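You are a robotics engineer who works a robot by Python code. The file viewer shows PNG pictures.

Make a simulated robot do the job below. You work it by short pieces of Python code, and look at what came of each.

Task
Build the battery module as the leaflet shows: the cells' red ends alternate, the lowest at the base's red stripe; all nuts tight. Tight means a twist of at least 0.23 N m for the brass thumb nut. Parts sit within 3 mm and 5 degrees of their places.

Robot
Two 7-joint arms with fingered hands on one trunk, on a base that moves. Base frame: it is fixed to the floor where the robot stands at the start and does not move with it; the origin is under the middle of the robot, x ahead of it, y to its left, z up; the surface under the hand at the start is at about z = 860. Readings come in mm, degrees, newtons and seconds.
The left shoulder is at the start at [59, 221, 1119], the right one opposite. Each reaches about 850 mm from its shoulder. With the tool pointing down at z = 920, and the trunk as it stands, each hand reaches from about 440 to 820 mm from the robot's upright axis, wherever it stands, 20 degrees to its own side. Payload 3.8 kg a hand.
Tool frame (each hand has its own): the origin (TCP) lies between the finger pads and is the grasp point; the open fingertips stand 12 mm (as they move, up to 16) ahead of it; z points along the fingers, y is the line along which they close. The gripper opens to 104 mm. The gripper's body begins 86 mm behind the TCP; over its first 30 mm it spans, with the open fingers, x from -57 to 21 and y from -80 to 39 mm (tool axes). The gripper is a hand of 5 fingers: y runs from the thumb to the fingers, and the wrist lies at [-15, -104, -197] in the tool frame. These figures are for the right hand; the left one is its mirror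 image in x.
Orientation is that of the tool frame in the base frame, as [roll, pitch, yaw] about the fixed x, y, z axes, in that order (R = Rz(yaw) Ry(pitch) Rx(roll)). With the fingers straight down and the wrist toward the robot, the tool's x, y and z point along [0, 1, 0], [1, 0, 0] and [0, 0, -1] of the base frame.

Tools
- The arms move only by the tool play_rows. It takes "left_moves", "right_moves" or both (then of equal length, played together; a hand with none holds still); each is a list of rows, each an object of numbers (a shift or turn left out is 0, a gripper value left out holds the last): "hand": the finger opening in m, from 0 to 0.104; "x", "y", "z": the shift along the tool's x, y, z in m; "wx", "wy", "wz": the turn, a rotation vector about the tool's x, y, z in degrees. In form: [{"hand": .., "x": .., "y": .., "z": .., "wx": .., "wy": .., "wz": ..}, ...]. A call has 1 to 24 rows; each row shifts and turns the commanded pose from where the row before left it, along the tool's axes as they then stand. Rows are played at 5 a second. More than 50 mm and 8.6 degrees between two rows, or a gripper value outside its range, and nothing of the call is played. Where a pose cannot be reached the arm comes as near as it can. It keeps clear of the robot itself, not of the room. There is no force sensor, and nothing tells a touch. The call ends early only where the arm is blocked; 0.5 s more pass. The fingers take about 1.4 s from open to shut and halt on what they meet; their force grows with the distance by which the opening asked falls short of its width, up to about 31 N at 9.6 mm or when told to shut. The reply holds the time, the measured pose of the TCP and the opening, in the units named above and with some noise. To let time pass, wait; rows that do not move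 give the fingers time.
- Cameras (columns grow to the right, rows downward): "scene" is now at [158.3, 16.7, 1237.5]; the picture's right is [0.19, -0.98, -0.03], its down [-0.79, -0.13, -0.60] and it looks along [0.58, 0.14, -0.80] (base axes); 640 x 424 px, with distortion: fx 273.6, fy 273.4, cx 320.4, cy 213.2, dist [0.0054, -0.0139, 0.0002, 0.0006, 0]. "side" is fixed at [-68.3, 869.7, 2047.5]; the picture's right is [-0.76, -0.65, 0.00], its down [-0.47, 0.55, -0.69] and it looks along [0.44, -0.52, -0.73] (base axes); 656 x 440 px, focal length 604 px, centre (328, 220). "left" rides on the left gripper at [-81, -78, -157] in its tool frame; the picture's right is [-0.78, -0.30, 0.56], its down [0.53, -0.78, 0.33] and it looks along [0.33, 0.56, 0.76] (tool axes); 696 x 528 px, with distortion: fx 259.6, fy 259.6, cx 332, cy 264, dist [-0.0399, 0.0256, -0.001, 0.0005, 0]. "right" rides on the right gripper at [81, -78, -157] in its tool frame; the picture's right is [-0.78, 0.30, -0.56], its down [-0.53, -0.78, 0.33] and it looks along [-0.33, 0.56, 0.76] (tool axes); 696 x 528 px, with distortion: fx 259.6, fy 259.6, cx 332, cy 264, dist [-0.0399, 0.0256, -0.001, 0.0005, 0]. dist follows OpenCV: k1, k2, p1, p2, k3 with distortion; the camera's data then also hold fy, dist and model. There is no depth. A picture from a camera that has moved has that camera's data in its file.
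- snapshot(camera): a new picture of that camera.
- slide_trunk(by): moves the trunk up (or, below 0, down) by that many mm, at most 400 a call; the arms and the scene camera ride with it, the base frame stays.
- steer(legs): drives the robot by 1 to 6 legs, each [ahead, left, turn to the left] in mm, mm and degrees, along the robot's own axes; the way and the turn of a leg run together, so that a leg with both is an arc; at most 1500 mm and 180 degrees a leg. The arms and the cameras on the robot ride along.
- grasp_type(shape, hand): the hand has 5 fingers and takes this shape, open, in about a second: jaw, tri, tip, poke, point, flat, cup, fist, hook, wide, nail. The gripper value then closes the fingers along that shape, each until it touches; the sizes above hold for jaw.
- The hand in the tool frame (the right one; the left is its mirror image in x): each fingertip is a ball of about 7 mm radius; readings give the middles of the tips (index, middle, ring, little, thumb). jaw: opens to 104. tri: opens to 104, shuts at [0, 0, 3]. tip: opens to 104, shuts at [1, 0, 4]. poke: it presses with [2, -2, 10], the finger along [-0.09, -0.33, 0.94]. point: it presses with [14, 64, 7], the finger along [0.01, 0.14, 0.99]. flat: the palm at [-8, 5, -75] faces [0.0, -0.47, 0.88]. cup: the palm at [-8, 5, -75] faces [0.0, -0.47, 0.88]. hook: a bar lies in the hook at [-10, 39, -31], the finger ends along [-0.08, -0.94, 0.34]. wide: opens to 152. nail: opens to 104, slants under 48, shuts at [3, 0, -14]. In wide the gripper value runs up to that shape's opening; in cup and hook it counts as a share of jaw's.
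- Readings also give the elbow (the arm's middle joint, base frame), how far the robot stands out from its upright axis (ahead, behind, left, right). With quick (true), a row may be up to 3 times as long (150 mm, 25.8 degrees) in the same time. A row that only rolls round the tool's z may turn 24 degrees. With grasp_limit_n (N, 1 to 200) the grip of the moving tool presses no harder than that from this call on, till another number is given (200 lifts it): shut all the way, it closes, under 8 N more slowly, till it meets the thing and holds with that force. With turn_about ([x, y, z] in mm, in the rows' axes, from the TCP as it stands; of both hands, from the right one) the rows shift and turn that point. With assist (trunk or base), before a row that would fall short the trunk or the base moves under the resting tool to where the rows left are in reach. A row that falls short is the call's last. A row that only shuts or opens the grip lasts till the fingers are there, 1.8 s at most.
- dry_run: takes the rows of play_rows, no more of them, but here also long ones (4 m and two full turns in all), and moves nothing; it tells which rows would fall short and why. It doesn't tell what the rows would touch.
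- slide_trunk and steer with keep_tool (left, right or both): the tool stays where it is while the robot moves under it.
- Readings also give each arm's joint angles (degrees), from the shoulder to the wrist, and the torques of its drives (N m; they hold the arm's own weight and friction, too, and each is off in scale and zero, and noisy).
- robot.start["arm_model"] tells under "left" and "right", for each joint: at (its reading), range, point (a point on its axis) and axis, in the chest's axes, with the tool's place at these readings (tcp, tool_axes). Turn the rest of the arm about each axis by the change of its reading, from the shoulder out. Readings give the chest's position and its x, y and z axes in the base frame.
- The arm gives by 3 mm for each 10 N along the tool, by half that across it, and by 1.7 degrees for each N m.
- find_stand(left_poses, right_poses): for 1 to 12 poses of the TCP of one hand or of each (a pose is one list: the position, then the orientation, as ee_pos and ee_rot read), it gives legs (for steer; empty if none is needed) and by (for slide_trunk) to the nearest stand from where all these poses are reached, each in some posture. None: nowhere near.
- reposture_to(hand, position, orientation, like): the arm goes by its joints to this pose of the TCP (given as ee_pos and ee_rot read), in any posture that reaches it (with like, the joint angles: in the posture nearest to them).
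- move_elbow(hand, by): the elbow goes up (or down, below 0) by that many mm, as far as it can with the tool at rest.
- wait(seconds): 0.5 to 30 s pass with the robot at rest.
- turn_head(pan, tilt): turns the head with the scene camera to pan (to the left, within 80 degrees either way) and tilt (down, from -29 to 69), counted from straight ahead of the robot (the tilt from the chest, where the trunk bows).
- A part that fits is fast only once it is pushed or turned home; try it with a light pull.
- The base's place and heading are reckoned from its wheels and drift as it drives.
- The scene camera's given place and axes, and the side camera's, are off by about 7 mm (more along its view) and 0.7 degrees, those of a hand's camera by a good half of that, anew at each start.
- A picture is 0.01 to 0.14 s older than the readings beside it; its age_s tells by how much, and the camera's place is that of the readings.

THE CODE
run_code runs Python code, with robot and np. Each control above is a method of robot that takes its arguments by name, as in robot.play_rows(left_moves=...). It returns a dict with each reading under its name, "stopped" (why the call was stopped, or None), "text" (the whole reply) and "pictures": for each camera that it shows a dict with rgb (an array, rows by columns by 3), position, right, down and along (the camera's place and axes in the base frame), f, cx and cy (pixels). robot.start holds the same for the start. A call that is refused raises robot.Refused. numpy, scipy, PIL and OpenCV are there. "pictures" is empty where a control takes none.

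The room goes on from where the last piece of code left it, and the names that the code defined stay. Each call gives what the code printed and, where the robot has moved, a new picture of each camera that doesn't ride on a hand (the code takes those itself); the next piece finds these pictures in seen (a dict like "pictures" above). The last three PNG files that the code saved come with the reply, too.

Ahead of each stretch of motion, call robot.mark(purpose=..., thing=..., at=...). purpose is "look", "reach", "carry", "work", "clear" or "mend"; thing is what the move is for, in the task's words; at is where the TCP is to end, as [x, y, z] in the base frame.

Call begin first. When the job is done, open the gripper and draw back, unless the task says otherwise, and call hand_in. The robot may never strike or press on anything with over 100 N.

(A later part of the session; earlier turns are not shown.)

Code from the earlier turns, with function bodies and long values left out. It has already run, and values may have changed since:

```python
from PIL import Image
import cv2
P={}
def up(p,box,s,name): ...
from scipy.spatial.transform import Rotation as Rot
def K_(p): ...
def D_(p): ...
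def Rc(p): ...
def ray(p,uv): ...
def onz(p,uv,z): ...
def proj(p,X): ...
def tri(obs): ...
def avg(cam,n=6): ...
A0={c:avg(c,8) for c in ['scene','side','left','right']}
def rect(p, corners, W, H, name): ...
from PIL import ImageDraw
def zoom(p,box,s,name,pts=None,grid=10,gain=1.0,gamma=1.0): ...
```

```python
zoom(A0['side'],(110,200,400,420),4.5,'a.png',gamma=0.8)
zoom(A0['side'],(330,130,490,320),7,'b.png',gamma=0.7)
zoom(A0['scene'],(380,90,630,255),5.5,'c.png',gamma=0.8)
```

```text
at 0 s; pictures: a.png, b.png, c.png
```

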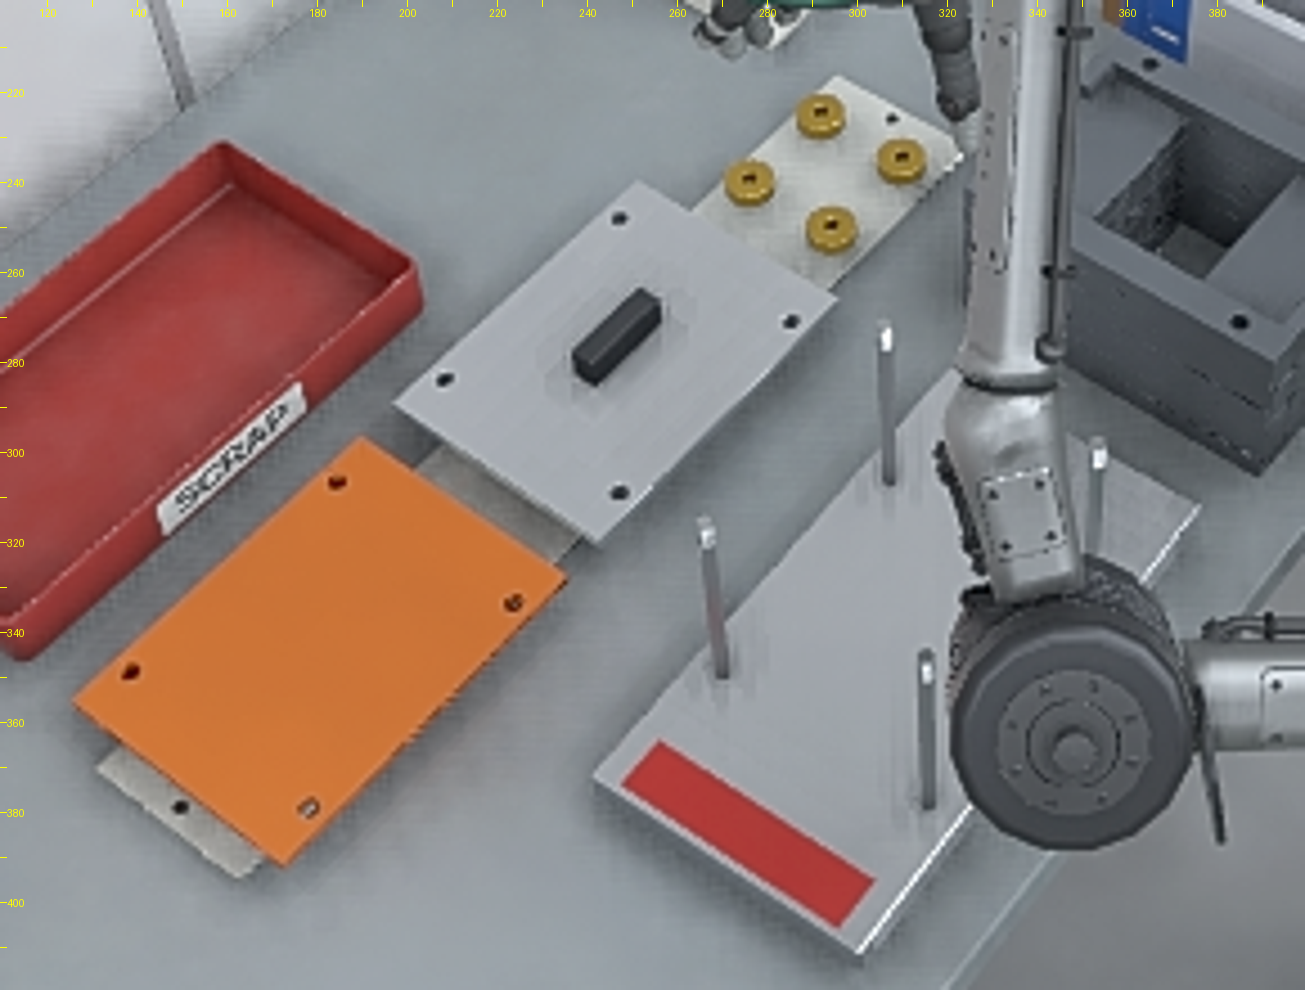

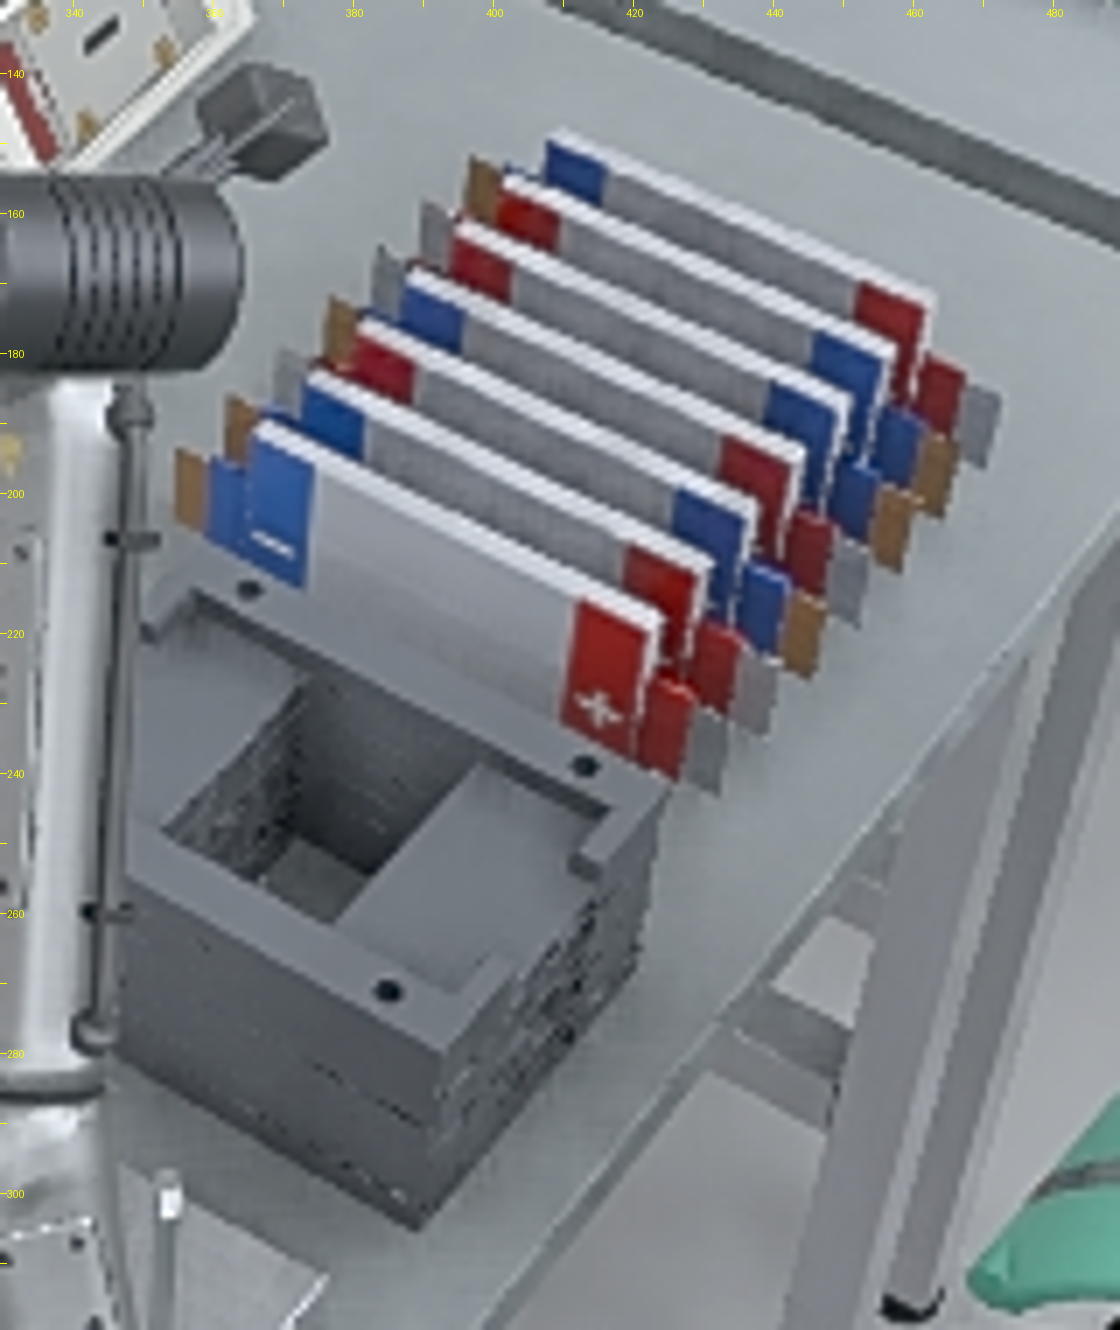

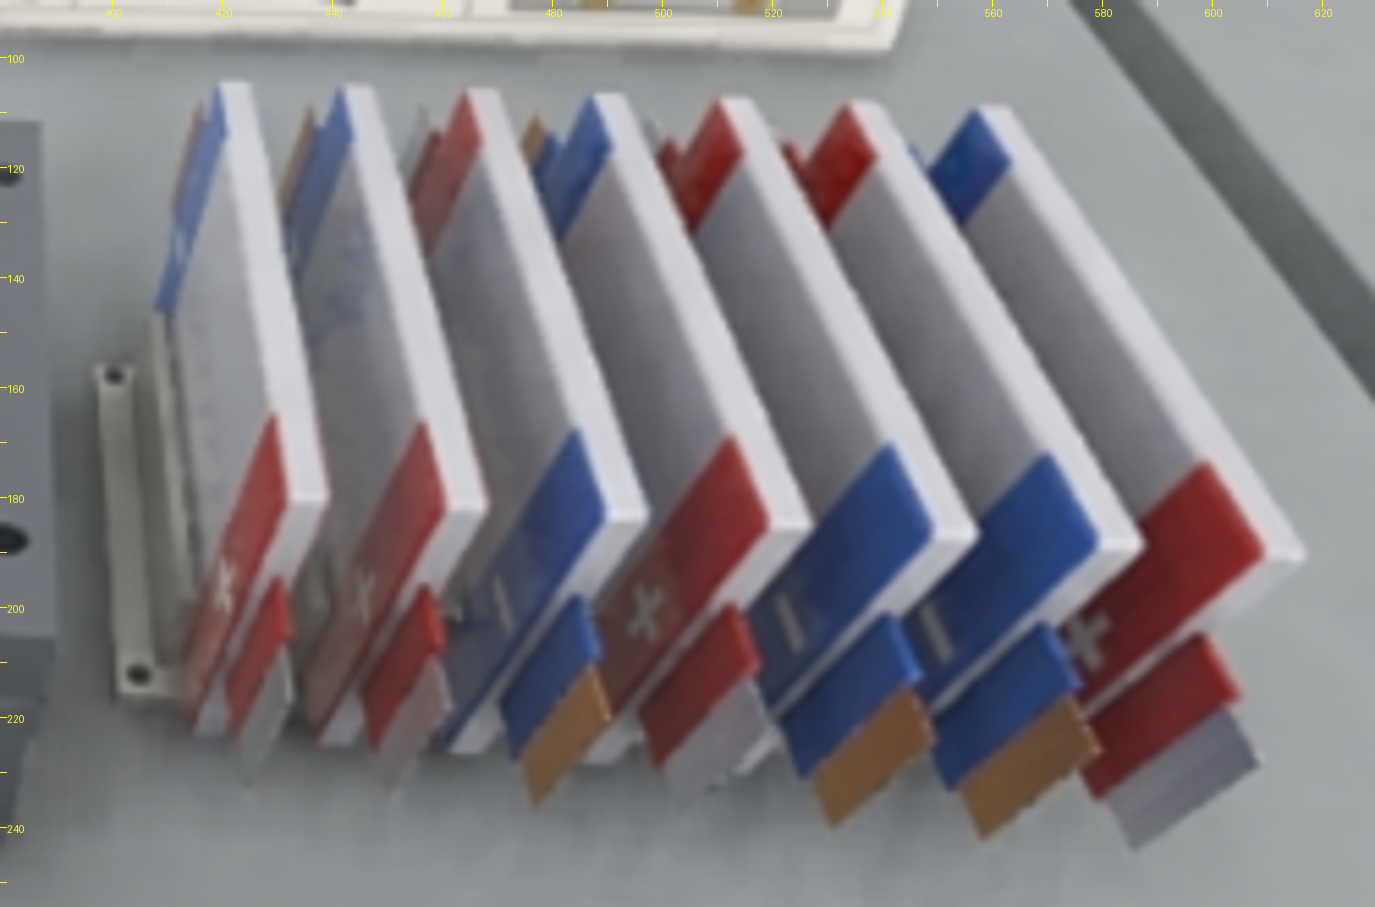

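```python
from scipy.optimize import least_squares
np.set_printoptions(precision=1,suppress=True,linewidth=160)
OBS=[]  # (cam, pic, name, uv, sigma)
def add(cam,pic,org,s,d,sig=0.5):
    for k,v in d.items():
        OBS.append((cam,pic,k,np.array([org[0]+v[0]/s-0.5,org[1]+v[1]/s-0.5]),sig))
add('scene',A0['scene'],(60,70),4,dict(fhFL=(975,195),fhFR=(1283,207),fhNL=(908,448),fhNR=(1285,472),
 fcFL=(962,156),fcFR=(1309,169),fcNL=(864,512),fcNR=(1320,543),bFL=(275,326),bFR=(863,341),bNL=(93,583),bNR=(793,617),
 rfFL=(410,351),rfFR=(690,360),rfNL=(286,557),rfNR=(608,572),rtFL=(245,104),rtFR=(588,102),rtNL=(50,319),rtNR=(457,325),
 thFL=(650,76),thFR=(880,81),thNL=(573,204),thNR=(832,212),tcFL=(610,65),tcFR=(928,73),tcNL=(519,215),tcNR=(884,229),
 ohFL=(311,74),ohFR=(525,79),ohNL=(199,195),ohNR=(434,204),nFL=(1001,135),nFR=(1116,138),
 ocFL=(281,64),ocFR=(577,68),ocNL=(146,209),ocNR=(479,219),nbFR=(1188,142),fbNL=(903,668),fbNR=(1279,701),
 sFL=(268,345),sFR=(322,347),sNL=(117,553),sNR=(180,556),
 pFL=(1008,172), wFL=(997,277),wFR=(1247,287),wNL=(965,400),wNR=(1248,414)))
add('left',A0['left'],(300,170),3.5,dict(fhFL=(715,385),fhFR=(1098,158),fhNL=(1119,803),fcFL=(637,345),fcFR=(1050,85),fcNL=(1195,945),
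 bFR=(595,519),bNR=(915,911),rfFR=(466,649),rfNR=(663,951),rfNL=(358,1092),rtFR=(367,626),rtNR=(618,1050),rtNL=(209,1228),
 thFL=(118,379),thFR=(303,238),thNL=(200,555),thNR=(421,407),tcFL=(79,392),tcFR=(332,195),tcNL=(168,598),tcNR=(483,393),
 ohFR=(28,451),ohNR=(93,629),ocFR=(53,415),ocNR=(139,624),nFL=(451,201),nFR=(558,122),nNL=(520,279),nNR=(637,196),nbFR=(605,64),nbNR=(746,185),nbS=(653,131),
 sFL=(111,857),sFR=(152,832),sNL=(223,1166),sNR=(272,1140),wFR=(1159,275)))
add('right',A0['right'],(0,140),3.5,dict(fhFR=(480,605),fhNR=(88,1127),fcFR=(558,549),fcFL=(40,333),nFL=(392,154),nFR=(542,235),nNL=(292,248),nNR=(461,329),
 nbFR=(644,264),nbNR=(528,418),nbS=(569,326),rsF=(632,647),rsN=(446,966),
 c1N=(446,1107),c2N=(577,1128),c3N=(691,1147),c4N=(796,1165),c5N=(893,1183),c6N=(981,1198),c7N=(1061,1213),
 c1F=(732,576),c2F=(817,613),c3F=(896,649),c4F=(970,681),c5F=(1040,711),c6F=(1105,738)))
add('side',A0['side'],(110,200),4.5,dict(nFL=(749,179),nFR=(821,112),nNL=(831,226),nNR=(902,157),nbS=(892,119),nbFR=(838,75),
 thFL=(445,380),thFR=(619,218),thNL=(620,493),thNR=(791,322),tcFL=(394,403),tcFR=(638,181),tcNL=(597,545),tcNR=(838,298),
 ohFL=(130,672),ohFR=(337,483),ohNL=(308,807),ohNR=(513,603),ocFL=(72,703),ocFR=(361,436),ocNL=(284,867),ocNR=(568,577),
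 rtFL=(705,521),rtFR=(884,325),rtNL=(926,654),rtNR=(1098,442),rfFL=(722,675),rfFR=(889,482),rfNL=(928,805),bFL=(593,776),bNL=(859,951),bNR=(1200,506),
 sFL=(621,783),sFR=(659,740),sNL=(838,928),sNR=(875,880)))
add('side',A0['side'],(330,130),7,dict(fhFR=(249,589),fhNR=(585,766),fhNL=(388,991),fcNL=(441,1052),fcNR=(668,792),fbNL=(417,1231),
 c1F=(259,423),c1N=(657,618),c7F=(556,133),c7N=(931,297),c4F=(411,270),c4N=(800,454),wNR=(478,765),wFR=(303,685)))
add('scene',A0['scene'],(380,90),5.5,dict(rsF=(114,376),rsN=(139,675),c1N=(308,497),c2N=(467,506),c3N=(627,515),c4N=(790,524),c5N=(956,534),c6N=(1122,544),c7N=(1286,555),
 c1F=(235,82),c2F=(357,86),c3F=(483,90),c4F=(609,94),c5F=(735,98),c6F=(863,102),c7F=(992,106)))
CAL={c:np.zeros(6) for c in ['scene','side','left','right']}
def corr(p,c):
    R=Rc(p); q=dict(p); q['position']=np.array(p['position'])+R@c[:3]
    R2=R@Rot.from_rotvec(np.radians(c[3:])).as_matrix()
    q['right'],q['down'],q['along']=R2.T
    return q
def fproj(p,c,X):
    R=Rc(p); o=p['position']+R@c[:3]; R2=R@Rot.from_rotvec(np.radians(c[3:])).as_matrix()
    q=(np.array(X,float).reshape(-1,3)-o)@R2
    x=q[:,0]/q[:,2];y=q[:,1]/q[:,2];r2=x*x+y*y;k=D_(p)
    rad=1+k[0]*r2+k[1]*r2*r2+k[4]*r2**3
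    xd=x*rad+2*k[2]*x*y+k[3]*(r2+2*x*x); yd=y*rad+k[2]*(r2+2*y*y)+2*k[3]*x*y
    return np.c_[p['f']*xd+p['cx'],p.get('fy',p['f'])*yd+p['cy']]
PRI={'scene':[4,4,6,.4,.4,.4],'side':[4,4,6,.4,.4,.4],'left':[2.2,2.2,3.3,.25,.25,.25],'right':[2.2,2.2,3.3,.25,.25,.25]}
def BA(extra=None,verbose=True):
    from collections import Counter
    cnt=Counter(o[2] for o in OBS); names=[n for n in cnt if cnt[n]>1]
    X0=np.array([tri([(corr(o[1],CAL[o[0]]),o[3]) for o in OBS if o[2]==n])[0] for n in names])
    idx={n:i for i,n in enumerate(names)}; cams=list(CAL)
    groups={}
    for o in OBS:
        if o[2] in idx: groups.setdefault(id(o[1]),[]).append(o)
    G=[(g[0][0],g[0][1],np.array([idx[o[2]] for o in g]),np.array([o[3] for o in g]),np.array([o[4] for o in g]),[o[2] for o in g]) for g in groups.values()]
    def f(x):
        C={c:x[6*i:6*i+6] for i,c in enumerate(cams)}; X=x[24:].reshape(-1,3)
        r=[((fproj(p,C[c],X[ii])-uv)/sg[:,None]).ravel() for c,p,ii,uv,sg,_ in G]
        r+= [C[c]/PRI[c] for c in cams]
        if extra: r.append(np.array(extra({n:X[i] for n,i in idx.items()},C)))
        return np.concatenate(r)
    s=least_squares(f,np.r_[np.concatenate([CAL[c] for c in cams]),X0.ravel()],loss='soft_l1',f_scale=1.5)
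    for i,c in enumerate(cams): CAL[c]=s.x[6*i:6*i+6]
    X=s.x[24:].reshape(-1,3)
    if verbose:
        for c,p,ii,uv,sg,nn in G:
            e=fproj(p,CAL[c],X[ii])-uv
            print(c,'rms',np.sqrt((e**2).mean()).round(2),[(n,x) for n,x in zip(nn,e) if np.abs(x).max()>1])
        for c in cams: print(c,np.round(CAL[c],2).tolist())
    return {n:X[i] for n,i in idx.items()}
def ex0(W,C):
    r=[]
    for grp in [['fhFL','fhFR','fhNL','fhNR','fcFL','fcFR','fcNL','fcNR'],['bFL','bFR','bNL','bNR','sFL','sFR','sNL','sNR','rfFL','rfFR','rfNL','rfNR'],['rtFL','rtFR','rtNL','rtNR'],['thFL','thFR','thNL','thNR','tcFL','tcFR','tcNL','tcNR'],['nFL','nFR','nNL','nNR'],['ohFL','ohFR','ohNL','ohNR','ocFL','ocFR','ocNL','ocNR'],[f'c{i}{e}' for i in range(1,8) for e in 'NF']]:
        z=np.array([W[n][2] for n in grp]); r+=list((z-z.mean())/0.5)
    for k in ['FL','FR','NL','NR']: r+=list((W['rt'+k]-W['rf'+k])[:2]/0.5)
    return r
W=BA(ex0)
for n in sorted(W): print(n,W[n])
```

```text
scene rms 0.22 []
left rms 0.16 []
right rms 0.14 []
side rms 0.29 [('fcNR', array([ 0.2, -1.1])), ('wFR', array([ 0.7, -1.3]))]
scene [-4.47, -0.07, 6.47, -0.79, -0.45, 0.17]
side [-0.59, -0.73, -0.64, 0.08, -0.05, -0.28]
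left [2.8, 1.03, 0.65, -0.0, 0.02, 0.1]
right [1.69, -1.31, -2.68, -0.04, 0.08, -0.09]
bFL [498.1 490.5 881.8]
bFR [529.8 193.9 881.8]
bNL [342.1 473.  881.7]
bNR [373.5 177.7 881.6]
c1F [588.7 -54.  969.6]
c1N [421.3 -67.  969.8]
c2F [591.2 -88.7 969.6]
c2N [ 423.9 -102.   969.7]
c3F [ 593.2 -123.7  969.6]
c3N [ 426.5 -136.3  969.7]
c4F [ 596.  -158.5  969.7]
c4N [ 429.2 -170.9  969.7]
c5F [ 598.4 -193.1  969.6]
c5N [ 431.6 -206.   969.7]
c6F [ 601.2 -227.7  969.7]
c6N [ 434.3 -240.7  969.7]
c7F [ 603.6 -262.7  969.8]
c7N [ 436.7 -275.2  969.7]
fbNL [367.5 133.1 864.5]
fcFL [561.8 144.9 962.7]
fcFR [570.8   0.9 962.8]
fcNL [367.8 132.3 962.4]
fcNR [376.9 -11.7 962.6]
fhFL [535.4 133.1 962.8]
fhFR [543.4   9.5 962.8]
fhNL [395.5 123.7 963. ]
fhNR [403.7   0.3 962.9]
nFL [708.6 165.6 879. ]
nFR [713.1 100.7 879.1]
nNL [648.6 160.7 879. ]
nNR [653.4  96.1 879.1]
nbFR [735.7  62.5 865.5]
nbNR [637.1  55.2 864. ]
nbS [685.8  68.4 866.1]
ocFL [715.6 629.3 887.9]
ocFR [731.2 434.3 888. ]
ocNL [570.1 617.7 887.7]
ocNR [585.1 422.8 887.8]
ohFL [707.3 601.1 888. ]
ohFR [718.  461.3 887.8]
ohNL [584.4 591.8 888.1]
ohNR [594.4 452.4 888. ]
rfFL [490.3 410.2 881.9]
rfFR [504.7 271.3 881.8]
rfNL [367.3 397.3 881.8]
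rfNR [381.9 258.3 881.9]
rsF [567.5 -38.6 870.2]
rsN [440.3 -48.2 870.4]
rtFL [ 490.2  409.9 1011.2]
rtFR [ 504.7  271.2 1011.5]
rtNL [ 367.2  397.2 1011.3]
rtNR [ 381.8  258.3 1011.6]
sFL [484.7 485.  881.9]
sFR [487.7 456.9 881.9]
sNL [356.5 471.5 882. ]
sNR [360.2 443.3 882. ]
tcFL [732.2 410.4 891.1]
tcFR [747.  216.1 891. ]
tcNL [588.3 399.6 890.6]
tcNR [602.2 204.  890.9]
thFL [723.9 381.8 891. ]
thFR [734.5 242.3 891. ]
thNL [600.4 372.6 891. ]
thNR [611.2 233.1 891. ]
wFR [508.   19.5 950.8]
wNR [438.3  13.9 952.2]
at 0 s; pictures: none, as the robot has not moved
```

```python
def ortho(cam,p,c,yaw,z,size,s,name=None,gamma=0.8,grid=10,pts=None,ret=False):
    # top view; picture up = direction yaw, picture left = its left; size=(ahead,left) extent
    H,Wd=int(size[0]*s),int(size[1]*s)
    a=np.array([np.cos(np.radians(yaw)),np.sin(np.radians(yaw)),0]);l=np.array([-a[1],a[0],0])
    j,i=np.meshgrid(np.arange(Wd),np.arange(H))
    X=np.array([c[0],c[1],z])+((H/2-i)/s)[...,None]*a+((Wd/2-j)/s)[...,None]*l
    uv=fproj(p,CAL[cam],X.reshape(-1,3)).reshape(H,Wd,2).astype(np.float32)
    im=cv2.remap(p['rgb'],uv[...,0],uv[...,1],cv2.INTER_CUBIC)
    im=Image.fromarray((255*(im/255.)**gamma).astype(np.uint8)); d=ImageDraw.Draw(im)
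    if grid:
        for k in range(-300,301,grid):
            x=Wd/2-k*s;y=H/2-k*s
            if 0<=x<Wd: d.line([(x,0),(x,6)],fill=(255,255,0)); d.text((x-8,7),str(k),fill=(255,255,0)) if k%(2*grid)==0 else None
            if 0<=y<H: d.line([(0,y),(6,y)],fill=(255,255,0)); d.text((7,y-5),str(k),fill=(255,255,0)) if k%(2*grid)==0 else None
    if pts is not None:
        for q in pts:
            q=np.array([q[0]-c[0],q[1]-c[1],0]);x=Wd/2-q@l*s;y=H/2-q@a*s
            d.line([(x-4,y),(x+4,y)],fill=(0,255,0));d.line([(x,y-4),(x,y+4)],fill=(0,255,0))
    if name: im.save(name)
    if ret: return im
def hcat(ims,name):
    Wd=sum(i.width for i in ims);H=max(i.height for i in ims);o=Image.new('RGB',(Wd,H));x=0
    for i in ims:o.paste(i,(x,0));x+=i.width
    o.save(name)
def rectfit(P4):
    # FL,FR,NL,NR -> centre, yaw of near->far
    FL,FR,NL,NR=[np.array(x) for x in P4];c=(FL+FR+NL+NR)/4
    a=(FL+FR-NL-NR)/2;l=(FL+NL-FR-NR)/2
    v=a[:2]*np.linalg.norm(a)+np.array([l[1],-l[0]])*np.linalg.norm(l)
    return c,np.degrees(np.arctan2(v[1],v[0])),np.linalg.norm(a),np.linalg.norm(l)
for pre in ['fh','rt','th','oh','n','b']:
    print(pre,rectfit([W[pre+k] for k in ['FL','FR','NL','NR']]))
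fc,fyaw,_,_=rectfit([W['fh'+k] for k in ['FL','FR','NL','NR']])
hcat([ortho(c,A0[c],fc,fyaw,962.7,(220,160),4,ret=True) for c in ['left','right']],'a.png')
hcat([ortho(c,A0[c],(513,-120),4.3,969.7,(260,160),4,ret=True) for c in ['scene','right']],'b.png')
hcat([ortho('right',A0['right'],(681,131),4.3,879,(120,120),5,ret=True),ortho('left',A0['left'],(382,258),6,1011.4,(40,40),10,ret=True),ortho('left',A0['left'],W['thNR'],6,891,(40,40),10,ret=True)],'c.png')
r=robot.snapshot(camera='side'); print(r['text'])
```

```text
fh (array([469.5,  66.6, 962.9]), np.float64(3.796935915653158), np.float64(140.13321852811725), np.float64(123.77730949706496))
rt (array([ 436. ,  334.2, 1011.4]), np.float64(5.963533819260859), np.float64(123.6189222944447), np.float64(139.55090831298605))
th (array([667.5, 307.4, 891. ]), np.float64(4.340435581850501), np.float64(123.79745654124225), np.float64(139.9165986940432))
oh (array([651. , 526.7, 888. ]), np.float64(4.237974329644418), np.float64(123.60573821017665), np.float64(139.9869913022219))
n (array([680.9, 130.8, 879. ]), np.float64(4.325567944762959), np.float64(60.07657169069861), np.float64(64.92776602278636))
b (array([435.9, 333.8, 881.7]), np.float64(6.102722966272885), np.float64(157.02096220232733), np.float64(297.65548368753576))
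taken
at 0 s; pictures: a.png, b.png, c.png
```

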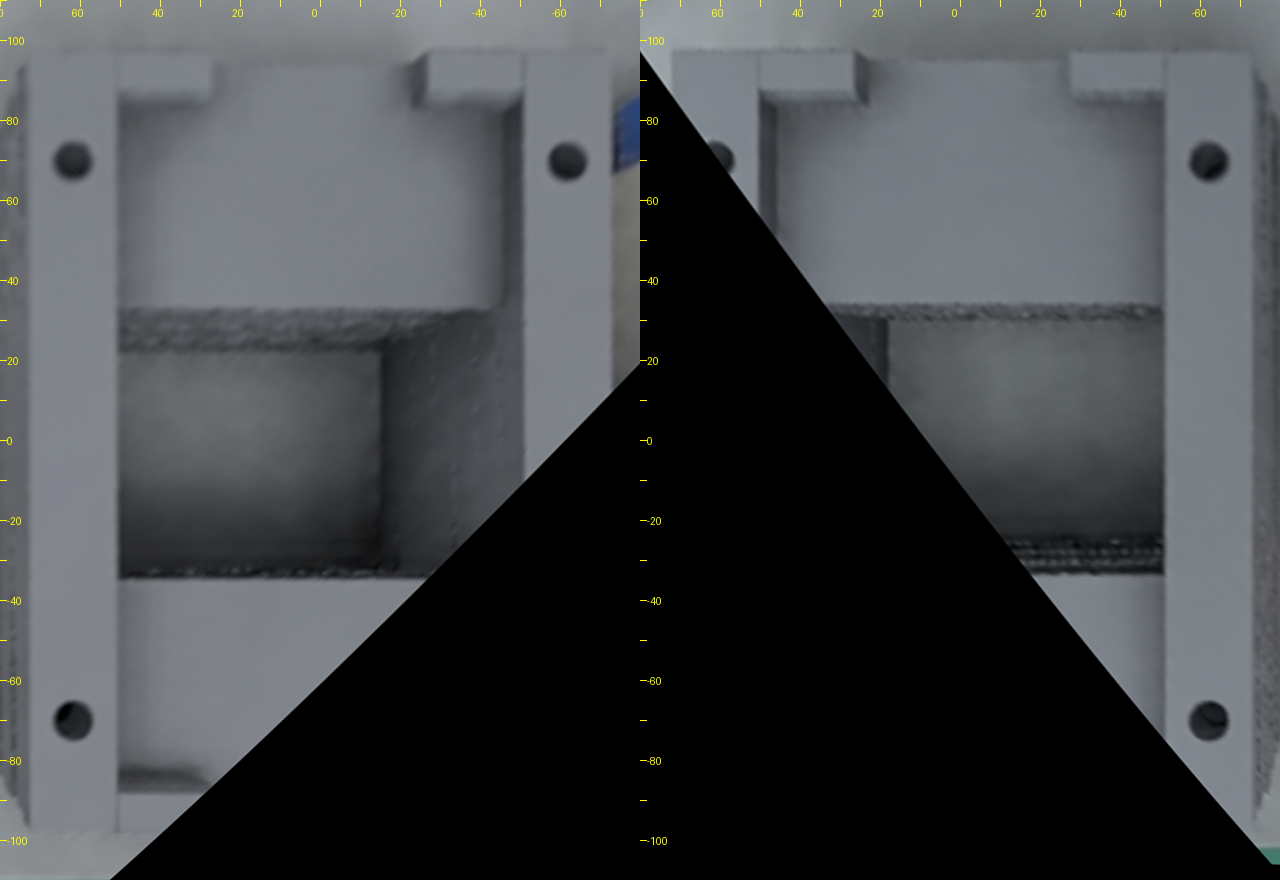

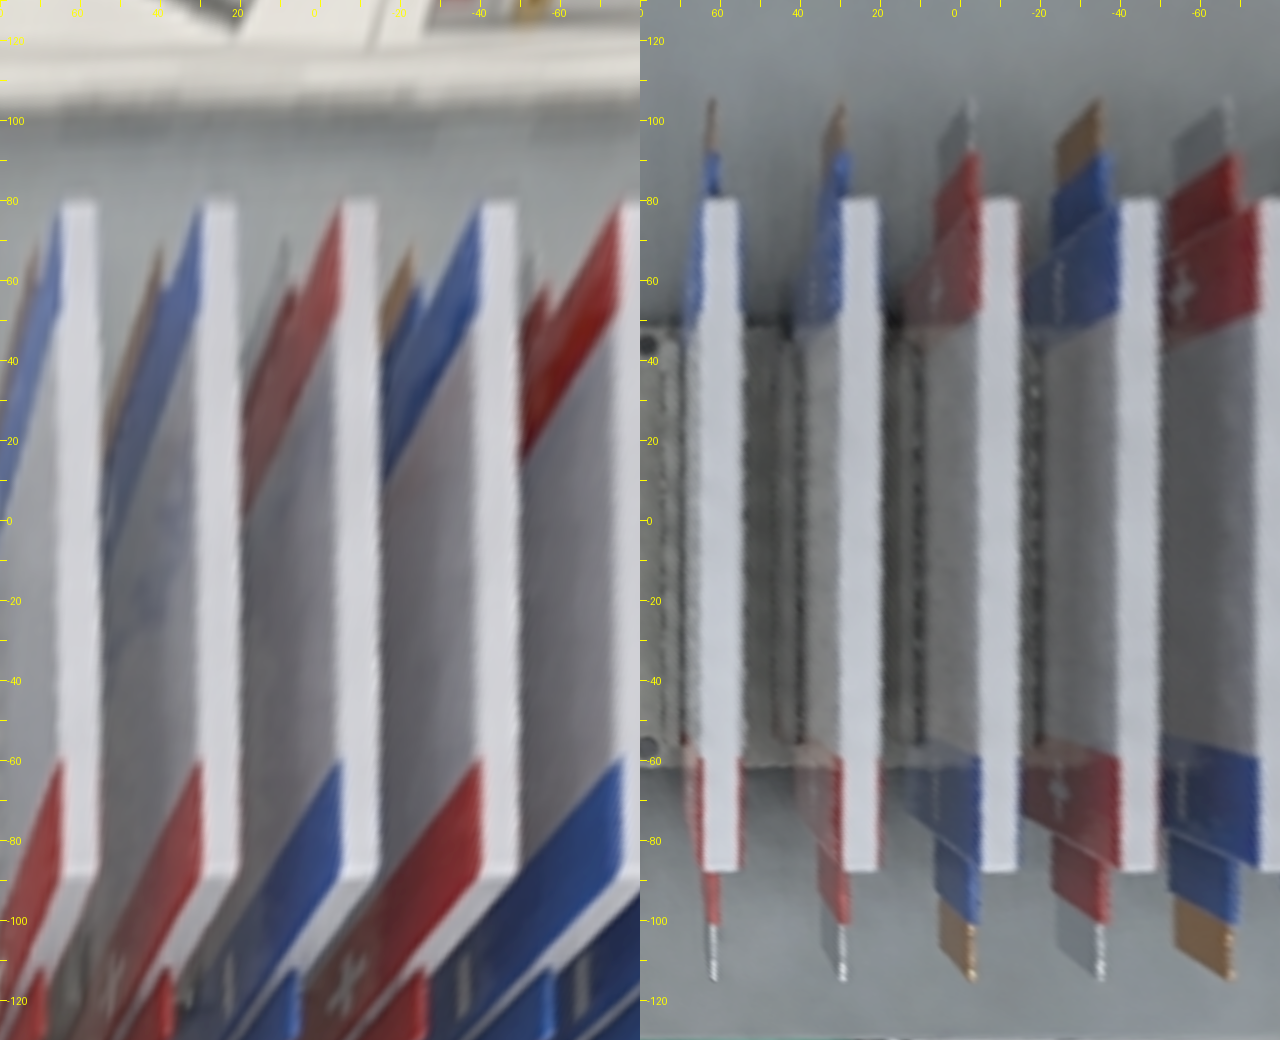

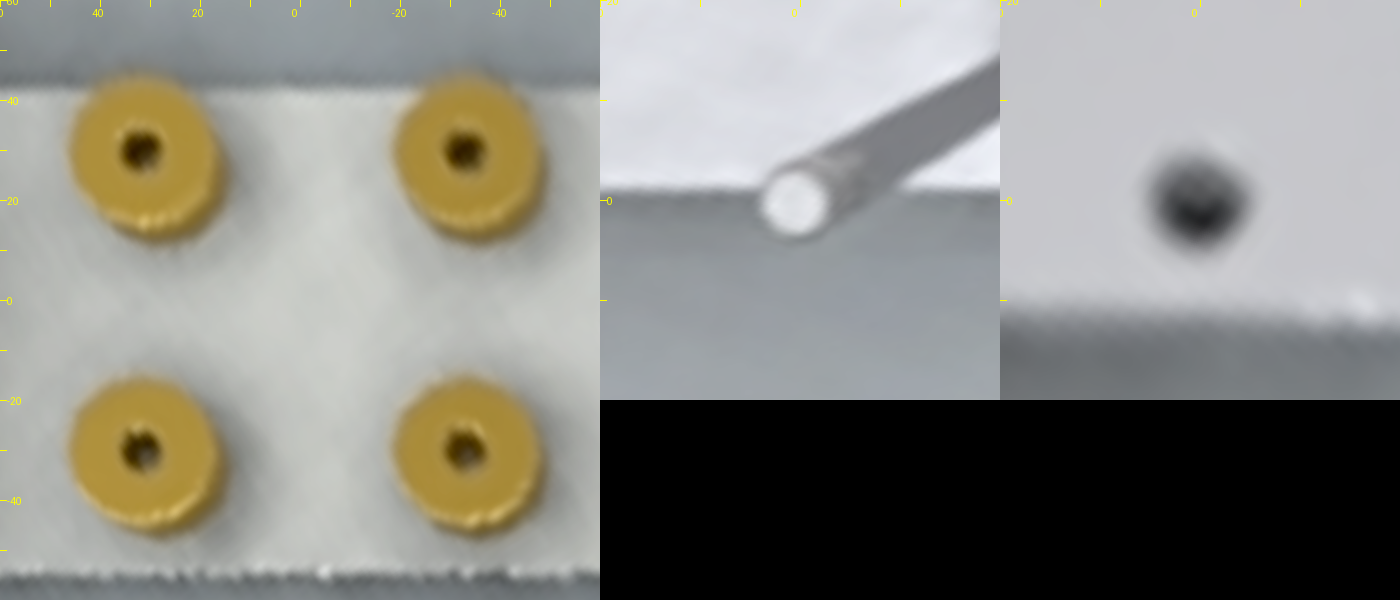

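```python
print({k:v for k,v in r.items() if k!='pictures'})
def zat(cam,p,xy,uv):
    q=corr(p,CAL[cam]);d=ray(q,uv)[0];o=q['position']
    t=((np.array(xy[:2])-o[:2])@d[:2])/(d[:2]@d[:2]);return o+t*d
def Z(org,s,v): return np.array([org[0]+v[0]/s-0.5,org[1]+v[1]/s-0.5])
for n,v in [('c1N',(208,734)),('c2N',(337,744)),('c3N',(465,752))]:
    print(n,zat('scene',A0['scene'],W[n],Z((380,90),5.5,v)))
def vortho(cam,p,c,a,b,size,s,gamma=0.8):
    H,Wd=int(size[1]*s),int(size[0]*s)
    j,i=np.meshgrid(np.arange(Wd),np.arange(H))
    X=np.array(c)+((H/2-i)/s)[...,None]*np.array(b)+((j-Wd/2)/s)[...,None]*np.array(a)
    uv=fproj(p,CAL[cam],X.reshape(-1,3)).reshape(H,Wd,2).astype(np.float32)
    im=cv2.remap(p['rgb'],uv[...,0],uv[...,1],cv2.INTER_CUBIC)
    im=Image.fromarray((255*(im/255.)**gamma).astype(np.uint8)); d=ImageDraw.Draw(im)
    for k in range(-300,301,10):
        x=Wd/2+k*s;y=H/2-k*s
        if 0<=x<Wd: d.line([(x,0),(x,6)],fill=(255,255,0)); d.text((x-8,7),str(k),fill=(255,255,0)) if k%20==0 else None
        if 0<=y<H: d.line([(0,y),(6,y)],fill=(255,255,0)); d.text((7,y-5),str(k),fill=(255,255,0)) if k%20==0 else None
    return im
ca=np.array([np.cos(np.radians(4.3)),np.sin(np.radians(4.3)),0]);cn=np.array([-ca[1],ca[0],0])
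c1=(W['c1F']+W['c1N'])/2
hcat([vortho(c,A0[c],c1+cn*4.7+[0,0,-50],-ca,[0,0,1],(250,140),2.8) for c in ['scene','side']],'a.png')
AM=robot.start['arm_model']
def fk(side,q,full=False):
    m=AM[side];R=np.eye(3);t=np.zeros(3);pts=[]
    for i in range(7):
        a=np.array(m['axis'][i]);a=a/np.linalg.norm(a);p=np.array(m['point'][i])
        pts.append(R@p+t)
        Ri=Rot.from_rotvec(a*np.radians(q[i]-m['at'][i])).as_matrix()
        t=t+R@(p-Ri@p);R=R@Ri
    T=R@np.array(m['tcp'])+t;Rt=R@np.array(m['tool_axes']).T
    return (T,Rt,np.array(pts)) if full else (T,Rt)
def ik(side,pos,R,chest,q0=None,n=12,seed=0):
    cp,cR=chest;pc=cR.T@(np.array(pos)-cp);Rc_=cR.T@R
    lo,hi=np.array(AM[side]['range']).T;mid=(lo+hi)/2;half=(hi-lo)/2
    rng=np.random.default_rng(seed);out=[]
    for k in range(n):
        s0=np.clip(q0,lo+1,hi-1) if (q0 is not None and k==0) else mid+half*rng.uniform(-.8,.8,7)
        def f(q):
            T,Rt=fk(side,q)
            return np.r_[T-pc,200*Rot.from_matrix(Rt@Rc_.T).as_rotvec(),0.5*((q-mid)/half)**4]
        s=least_squares(f,s0,bounds=(lo,hi),max_nfev=60)
        if np.linalg.norm(s.fun[:6])<1.0: out.append((np.min(half-np.abs(s.x-mid)),s.x))
    out.sort(key=lambda x:-x[0]);return out
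def chest_of(r): return np.array(r['chest position']),np.array(r['chest axes']).T
CH=chest_of(robot.start)
for s in ['left','right']:
    T,Rt=fk(s,robot.start[s+'_joint angles']);print(CH[0]+CH[1]@T,robot.start[s+'_ee_pos'])
```

```text
{'stopped': None, 'text': 'taken', 'taken': ''}
c1N [421.2 -67.3 872. ]
c2N [ 423.7 -102.5  871.8]
c3N [ 426.3 -136.7  872.2]
[ 516.2  263.9 1175. ] [515.9, 263.4, 1174.2]
[ 566.3 -119.6 1180.1] [566.1, -119.4, 1179.0]
at 0 s; pictures: a.png
```

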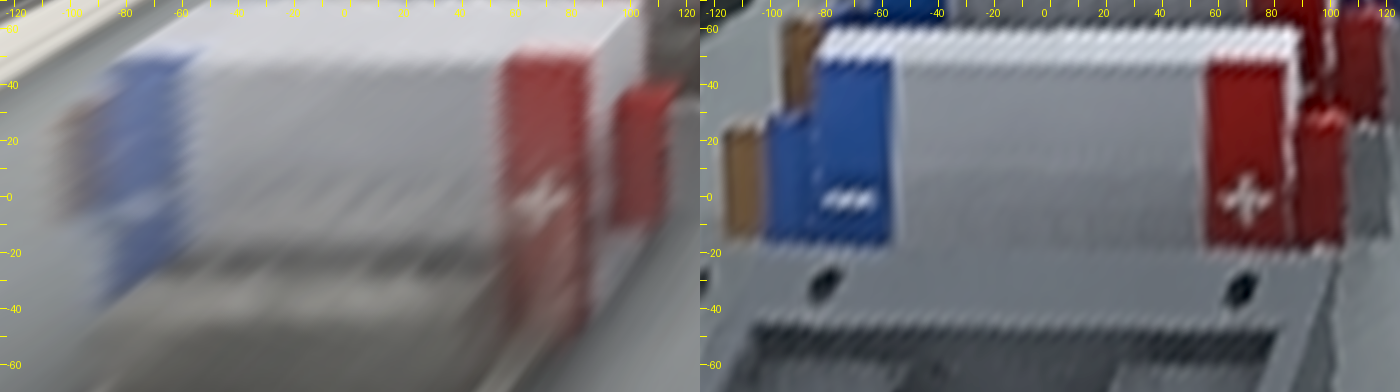

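```python
def Rz(a): return Rot.from_euler('z',a,degrees=True).as_matrix()
def Ry(a): return Rot.from_euler('y',a,degrees=True).as_matrix()
def Rx(a): return Rot.from_euler('x',a,degrees=True).as_matrix()
R0=np.array([[0,1,0],[1,0,0],[0,0,-1.]]).T   # fingers down, wrist to robot
def down(yaw): return Rz(yaw)@R0   # tool y points along azimuth yaw
def show(side,name,pos,R,ch=None):
    o=ik(side,pos,R,ch or CH,n=8)
    if not o: print(name,'NONE');return
    seenq=[]
    for m,q in o:
        if all(np.abs(q-s).max()>40 for s in seenq):
            seenq.append(q);T,Rt,pts=fk(side,q,True);c=ch or CH
            print(name,'margin',round(m),np.round(q),'elbow',np.round(c[0]+c[1]@pts[3]))
show('left','stack top',[469.5,66.6,990],down(-86.2))
show('left','stack low',[469.5,66.6,862],down(-86.2))
show('left','base hi',[436,334,1035],down(6))
show('left','base lo',[436,334,878],down(6))
show('left','orange',[651,527,878],down(4))
show('right','pick7',[557,-266,950],down(94.3))
show('right','pick7 up',[557,-266,1060],down(94.3))
show('right','pick1',[542,-58,950],down(94.3))
for al in [0,30,45,60]:
    Rl=Ry(al)@R0; Rr=Ry(al-90)@R0
    C=np.array([480,40,1060.])
    show('left',f'HO{al} L',C,Rl)
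    show('right',f'HO{al} R',C-28*Rl[:,1]-40*Rl[:,0],Rr)
for c in ['left','right']:
    ps=[robot.snapshot(camera=c)['pictures'][c] for i in range(10)]
    print(np.std([p['position'] for p in ps],0).round(2).tolist(),np.degrees(np.std([p['along'] for p in ps],0)).round(3).tolist())
```

```text
stack top margin 31 [ 122.   48. -106.  105.  -53.   57.  141.] elbow [ 262.  420. 1194.]
stack top margin 10 [-42. 137.  55. 105. -37.  49. 131.] elbow [ 251.  403. 1248.]
stack low margin 28 [ 61.  42. -52. 105. -94.  75. 144.] elbow [251. 400. 987.]
stack low margin 27 [ 116.   45. -120.  105.  -55.   40.  132.] elbow [ 279.  410. 1169.]
stack low margin 7 [-54. 140.  47. 105. -40.  34. 123.] elbow [ 282.  391. 1208.]
base hi margin 14 [ -12.   86.   45.  130. -103.   83. -137.] elbow [  79.  514. 1112.]
base hi margin 14 [  37.  109.  -12.  130.  -92.   63. -134.] elbow [  44.  498. 1214.]
base hi margin 14 [ 55.  97. -25. 130.  82. -75.  45.] elbow [  62.  512. 1155.]
base lo margin 10 [ -26.   77.   31.  134. -128.   67. -133.] elbow [  49.  508. 1062.]
base lo margin 10 [  17.  109.  -23.  134. -123.   44. -114.] elbow [  76.  501. 1205.]
base lo margin 10 [ 65.  97. -66. 134.  55. -56.  56.] elbow [  59.  514. 1135.]
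base lo margin 0 [ 151.  -20.  147.  134.  -56.  -41. -117.] elbow [ 253.  136. 1324.]
orange margin 27 [ 97.   4.  94.  53. -57. -65. -63.] elbow [ 348.  273. 1102.]
orange margin 10 [-52. 137.  10.  54. -12.  29. 150.] elbow [ 264.  417. 1198.]
orange margin 7 [  61.   42.   -8.   54. -137.   71.  165.] elbow [ 248.  414. 1004.]
orange margin 0 [ 113.   58. -124.   54.  -65.   39.  172.] elbow [ 234.  456. 1144.]
pick7 margin 31 [105.  53. -93.  70. -52.  84. 102.] elbow [ 258. -437. 1135.]
pick7 margin 12 [-49. 135.  43.  70. -23.  74.  88.] elbow [ 260. -414. 1214.]
pick7 margin 11 [ 128.  -12.  133.   70. -105.  -97. -137.] elbow [ 324. -183. 1240.]
pick7 up margin 22 [120.  49. -99.  64. -45.  93. 105.] elbow [ 262. -422. 1188.]
pick7 up margin 11 [-44. 136.  51.  64. -26.  87.  96.] elbow [ 253. -408. 1237.]
pick7 up margin 10 [ 138.  -10.  133.   64. -110. -105. -128.] elbow [ 302. -194. 1283.]
pick1 margin 42 [ 113.   35. -105.   81.  -47.   63.  120.] elbow [ 309. -367. 1172.]
HO0 L margin 29 [ 129.   36.  -96.  115. -100.   83. -100.] elbow [ 282.  370. 1241.]
HO0 L margin 25 [ 145.   33. -112.  115.   89.  -71.   81.] elbow [ 251.  357. 1296.]
HO0 L margin 2 [-42. 145.  75. 115. -95.  77. -99.] elbow [ 265.  365. 1272.]
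HO0 R margin 16 [ 48.  30. -80. 128.  97.  82. -99.] elbow [ 229. -340.  912.]
HO0 R margin 16 [   3.    7.  -46.  128. -115.  -40.   89.] elbow [  46. -234.  827.]
HO30 L margin 25 [ 129.   26. -101.   88.  -70.   90. -120.] elbow [ 302.  324. 1250.]
HO30 R margin 4 [  53.   21.  -68.  140.  138.   95. -123.] elbow [ 260. -301.  920.]
HO30 R margin 4 [ 150.    6. -126.  140. -148.  105.  -38.] elbow [ 261. -227. 1333.]
HO45 L margin 18 [ 128.   19. -107.   72.  -56.   97. -130.] elbow [ 315.  288. 1248.]
HO45 R margin 6 [ 130.   26. -105.  138. -149.  102.  -67.] elbow [ 303. -322. 1250.]
HO45 R margin 6 [  54.   12.  -56.  138.  154.  105. -134.] elbow [ 274. -256.  922.]
HO60 L margin 7 [ 125.   10. -113.   54.  -44.  108. -138.] elbow [ 330.  244. 1233.]
HO60 R margin 13 [ 134.   29. -100.  131. -129.   90.  -75.] elbow [ 286. -338. 1266.]
HO60 R margin 5 [  47.  -10.  -41.  131.  152.  110. -157.] elbow [ 247. -152.  905.]
[0.0, 0.0, 0.0] [0.0, 0.0, 0.0]
[0.0, 0.0, 0.0] [0.0, 0.0, 0.0]
at 0 s; pictures: none, as the robot has not moved
```

```python
def ik1(side,pos,R,chest,q0,w=0.004):
    cp,cR=chest;pc=cR.T@(np.array(pos,float)-cp);Rc_=cR.T@R
    lo,hi=np.array(AM[side]['range']).T;mid=(lo+hi)/2;half=(hi-lo)/2
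    q0=np.clip(q0,lo+.5,hi-.5)
    def f(q):
        T,Rt=fk(side,q)
        return np.r_[T-pc,200*Rot.from_matrix(Rt@Rc_.T).as_rotvec(),1.0*((q-mid)/half)**6,w*(q-q0)]
    s=least_squares(f,q0,bounds=(lo,hi),max_nfev=40)
    return s.x,np.linalg.norm(s.fun[:6]),np.min(half-np.abs(s.x-mid))
CH2=(np.array([5,0,1246.]),Ry(4))
qs,e,m=ik1('left',[469.5,66.6,990],down(-86.2),CH2,np.array([100,48,-80,105,110,-57,-39.]));print('stack',qs,e,m)
qb,e,m=ik1('left',[436,334,1035],down(6),CH2,np.array([70,70,-40,120,80,-75,45.]));print('base',qb,e,m)
print('base lo',ik1('left',[436,334,878],down(6),CH2,qb))
print('stack lo',ik1('left',[469.5,66.6,862],down(-86.2),CH2,qs))
print('orange',ik1('left',[651,527,878],down(4),CH2,qb))
print('nut',ik1('left',[713,100,872],down(-30),CH2,qs))
qp,e,m=ik1('right',[557,-266,1060],down(94.3),CH2,np.array([105,53,-93,70,128,-84,-78.]));print('pick',qp,e,m)
print('pick lo',ik1('right',[557,-266,950],down(94.3),CH2,qp))
res=[]
for psi in [0,30,60,90]:
  for al in [45,60,75,90]:
    for C in [(450,20,1090),(520,20,1090)]:
        Rl=Rz(psi)@Ry(al)@R0; Rr=Rz(psi)@Ry(al-90)@R0;C=np.array(C,float)
        ql,el,ml=ik1('left',C,Rl,CH2,qb); qr,er,mr=ik1('right',C-28*Rl[:,1]-40*Rl[:,0],Rr,CH2,qp)
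        print(psi,al,C,'L',np.round(ql),round(el),round(ml),'R',np.round(qr),round(er),round(mr))
```

```text
stack [ 82.2  47.7 -84.6 101.4 104.2 -58.  -39.7] 9.99315567483229e-05 42.625368227626765
base [ 56.8  95.  -56.1 131.7  61.6 -60.3  52.4] 0.0034839138945609283 12.267292080725127
base lo (array([ 42.1,  85.4, -67.9, 122.4,  32.9, -46.3,  67.3]), np.float64(0.0007714982328118225), np.float64(21.57814065540626))
stack lo (array([ 67.1,  43.1, -85. ,  92.2,  97.3, -49.4, -48.6]), np.float64(0.00013897144736598586), np.float64(51.77960981860015))
orange (array([ 64.4,  43.5, -52.1,  29.4,  78.4, -44.2, -21.3]), np.float64(0.005642101546536506), np.float64(27.4330091060691))
nut (array([ 76.3,  11. , -86.2,  30.8,  89.8, -39.1, -14.8]), np.float64(0.001951092960886016), np.float64(28.822949712566114))
pick [ 91.6  49.7 -83.5  64.8 122.9 -86.6 -79.3] 0.0011106078419268483 28.44268939497644
pick lo (array([ 76.6,  47.2, -77. ,  61.4, 116.8, -80.1, -86.1]), np.float64(0.0009377544424530083), np.float64(34.860411591362976))
0 45 [ 450.   20. 1090.] L [106.  21. -97.  81. 109. -93.  59.] 0 22 R [ 35.  25. -64. 141. -36. -95.  57.] 0 3
0 45 [ 520.   20. 1090.] L [101.  11. -92.  56. 102. -99.  46.] 0 16 R [  48.   29.  -65.  131.  157.   89. -114.] 0 7
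0 60 [ 450.   20. 1090.] L [ 107.   13. -105.   64.  124. -100.   49.] 0 15 R [  95.   34.  -93.  139.   23. -103.   98.] 0 5
0 60 [ 520.   20. 1090.] L [  99.  -11. -104.   13.  115. -113.   25.] 1 2 R [ 90.  35. -88. 127.  20. -93.  89.] 0 17
0 75 [ 450.   20. 1090.] L [ 103.    3. -114.   43.  137. -112.   39.] 0 3 R [112.  34. -98. 131.  51. -89.  99.] 0 13
0 75 [ 520.   20. 1090.] L [ 101.  -12. -147.   14.  163. -115.   23.] 33 0 R [100.  34. -90. 119.  45. -86.  86.] 0 25
0 90 [ 450.   20. 1090.] L [ 106.   -4. -139.   37.  164. -115.   32.] 22 0 R [113.  34. -95. 120.  69. -84.  88.] 0 24
0 90 [ 520.   20. 1090.] L [ 102.   -6. -141.   23.  164. -115.   28.] 66 0 R [107.  31. -92. 106.  66. -82.  77.] 0 33
30 45 [ 450.   20. 1090.] L [105.  29. -94.  89. 107. -91.  90.] 0 24 R [ 25.  46. -40. 143.   2. -50.  47.] 0 1
30 45 [ 520.   20. 1090.] L [101.  19. -91.  67. 104. -95.  78.] 0 20 R [ 32.  40. -39. 130.  10. -45.  41.] 0 14
30 60 [ 450.   20. 1090.] L [101.  27. -94.  78. 119. -94.  82.] 0 21 R [ 66.  54. -65. 139.  26. -62.  59.] 0 5
30 60 [ 520.   20. 1090.] L [-66. 147.  68.  82. 129. -76.  75.] 60 0 R [ 71.  50. -68. 125.  31. -53.  54.] 0 19
30 75 [ 450.   20. 1090.] L [  92.   24.  -88.   67.  125. -101.   77.] 0 14 R [ 79.  47. -68. 130.  49. -71.  52.] 0 14
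30 75 [ 520.   20. 1090.] L [  96.    3. -100.   24.  131. -111.   56.] 0 4 R [ 87.  44. -76. 115.  54. -61.  47.] 0 29
30 90 [ 450.   20. 1090.] L [  90.   20.  -93.   55.  139. -106.   70.] 0 9 R [ 96.  40. -79. 117.  69. -75.  48.] 0 27
30 90 [ 520.   20. 1090.] L [  95.   -0. -125.   17.  164. -115.   52.] 19 0 R [ 97.  35. -81. 101.  72. -70.  39.] 0 43
60 45 [ 450.   20. 1090.] L [103.  35. -92.  98. 105. -88. 124.] 0 27 R [ 63.  64. -69. 124.  89. -10. -14.] 0 20
60 45 [ 520.   20. 1090.] L [ 94.  26. -80.  79.  95. -97. 114.] 0 18 R [ 65.  54. -67. 108. 114. -16. -40.] 0 36
60 60 [ 450.   20. 1090.] L [ 93.  39. -83.  95. 110. -86. 116.] 0 29 R [ 72.  58. -68. 122.  80. -32.   2.] 0 22
60 60 [ 520.   20. 1090.] L [ 92.  29. -81.  74. 109. -91. 106.] 0 24 R [ 78.  50. -73. 105.  94. -31. -13.] 0 39
60 75 [ 450.   20. 1090.] L [ 81.  41. -73.  91. 116. -86. 109.] 0 29 R [ 85.  49. -74. 115.  84. -49.   6.] 0 29
60 75 [ 520.   20. 1090.] L [ 86.  30. -77.  68. 118. -90.  99.] 0 25 R [ 90.  42. -79.  98.  93. -47.  -6.] 0 46
60 90 [ 450.   20. 1090.] L [ 69.  40. -63.  86. 122. -87. 103.] 0 28 R [ 96.  39. -81. 105.  90. -63.   7.] 0 39
60 90 [ 520.   20. 1090.] L [ 77.  28. -68.  61. 124. -93.  93.] 0 22 R [ 98.  31. -83.  87.  96. -62.  -5.] 0 53
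90 45 [ 450.   20. 1090.] L [104.  38. -91. 107. 102. -85. 158.] 0 14 R [ 50.  38. -42.  94. 125. -58. -64.] 0 39
90 45 [ 520.   20. 1090.] L [ 87.  29. -70.  89.  87. -99. 149.] 0 16 R [ 60.  28. -45.  73. 127. -66. -71.] 0 37
90 60 [ 450.   20. 1090.] L [ 95.  48. -85. 111. 103. -74. 152.] 0 20 R [ 66.  40. -55.  95. 118. -59. -51.] 0 46
90 60 [ 520.   20. 1090.] L [ 86.  38. -74.  93.  98. -82. 144.] 0 28 R [ 74.  31. -59.  74. 123. -64. -61.] 0 41
90 75 [ 450.   20. 1090.] L [ 80.  54. -75. 113. 106. -65. 144.] 0 28 R [ 83.  37. -69.  93. 114. -63. -41.] 0 50
90 75 [ 520.   20. 1090.] L [ 77.  44. -68.  95. 104. -72. 136.] 0 36 R [ 85.  27. -68.  72. 116. -69. -52.] 0 46
90 90 [ 450.   20. 1090.] L [ 61.  56. -60. 113. 111. -58. 132.] 0 31 R [ 94.  30. -79.  89. 110. -70. -33.] 0 45
90 90 [ 520.   20. 1090.] L [ 63.  45. -57.  95. 110. -66. 127.] 0 45 R [ 95.  20. -79.  66. 112. -74. -45.] 0 41
at 0 s; pictures: none, as the robot has not moved
```

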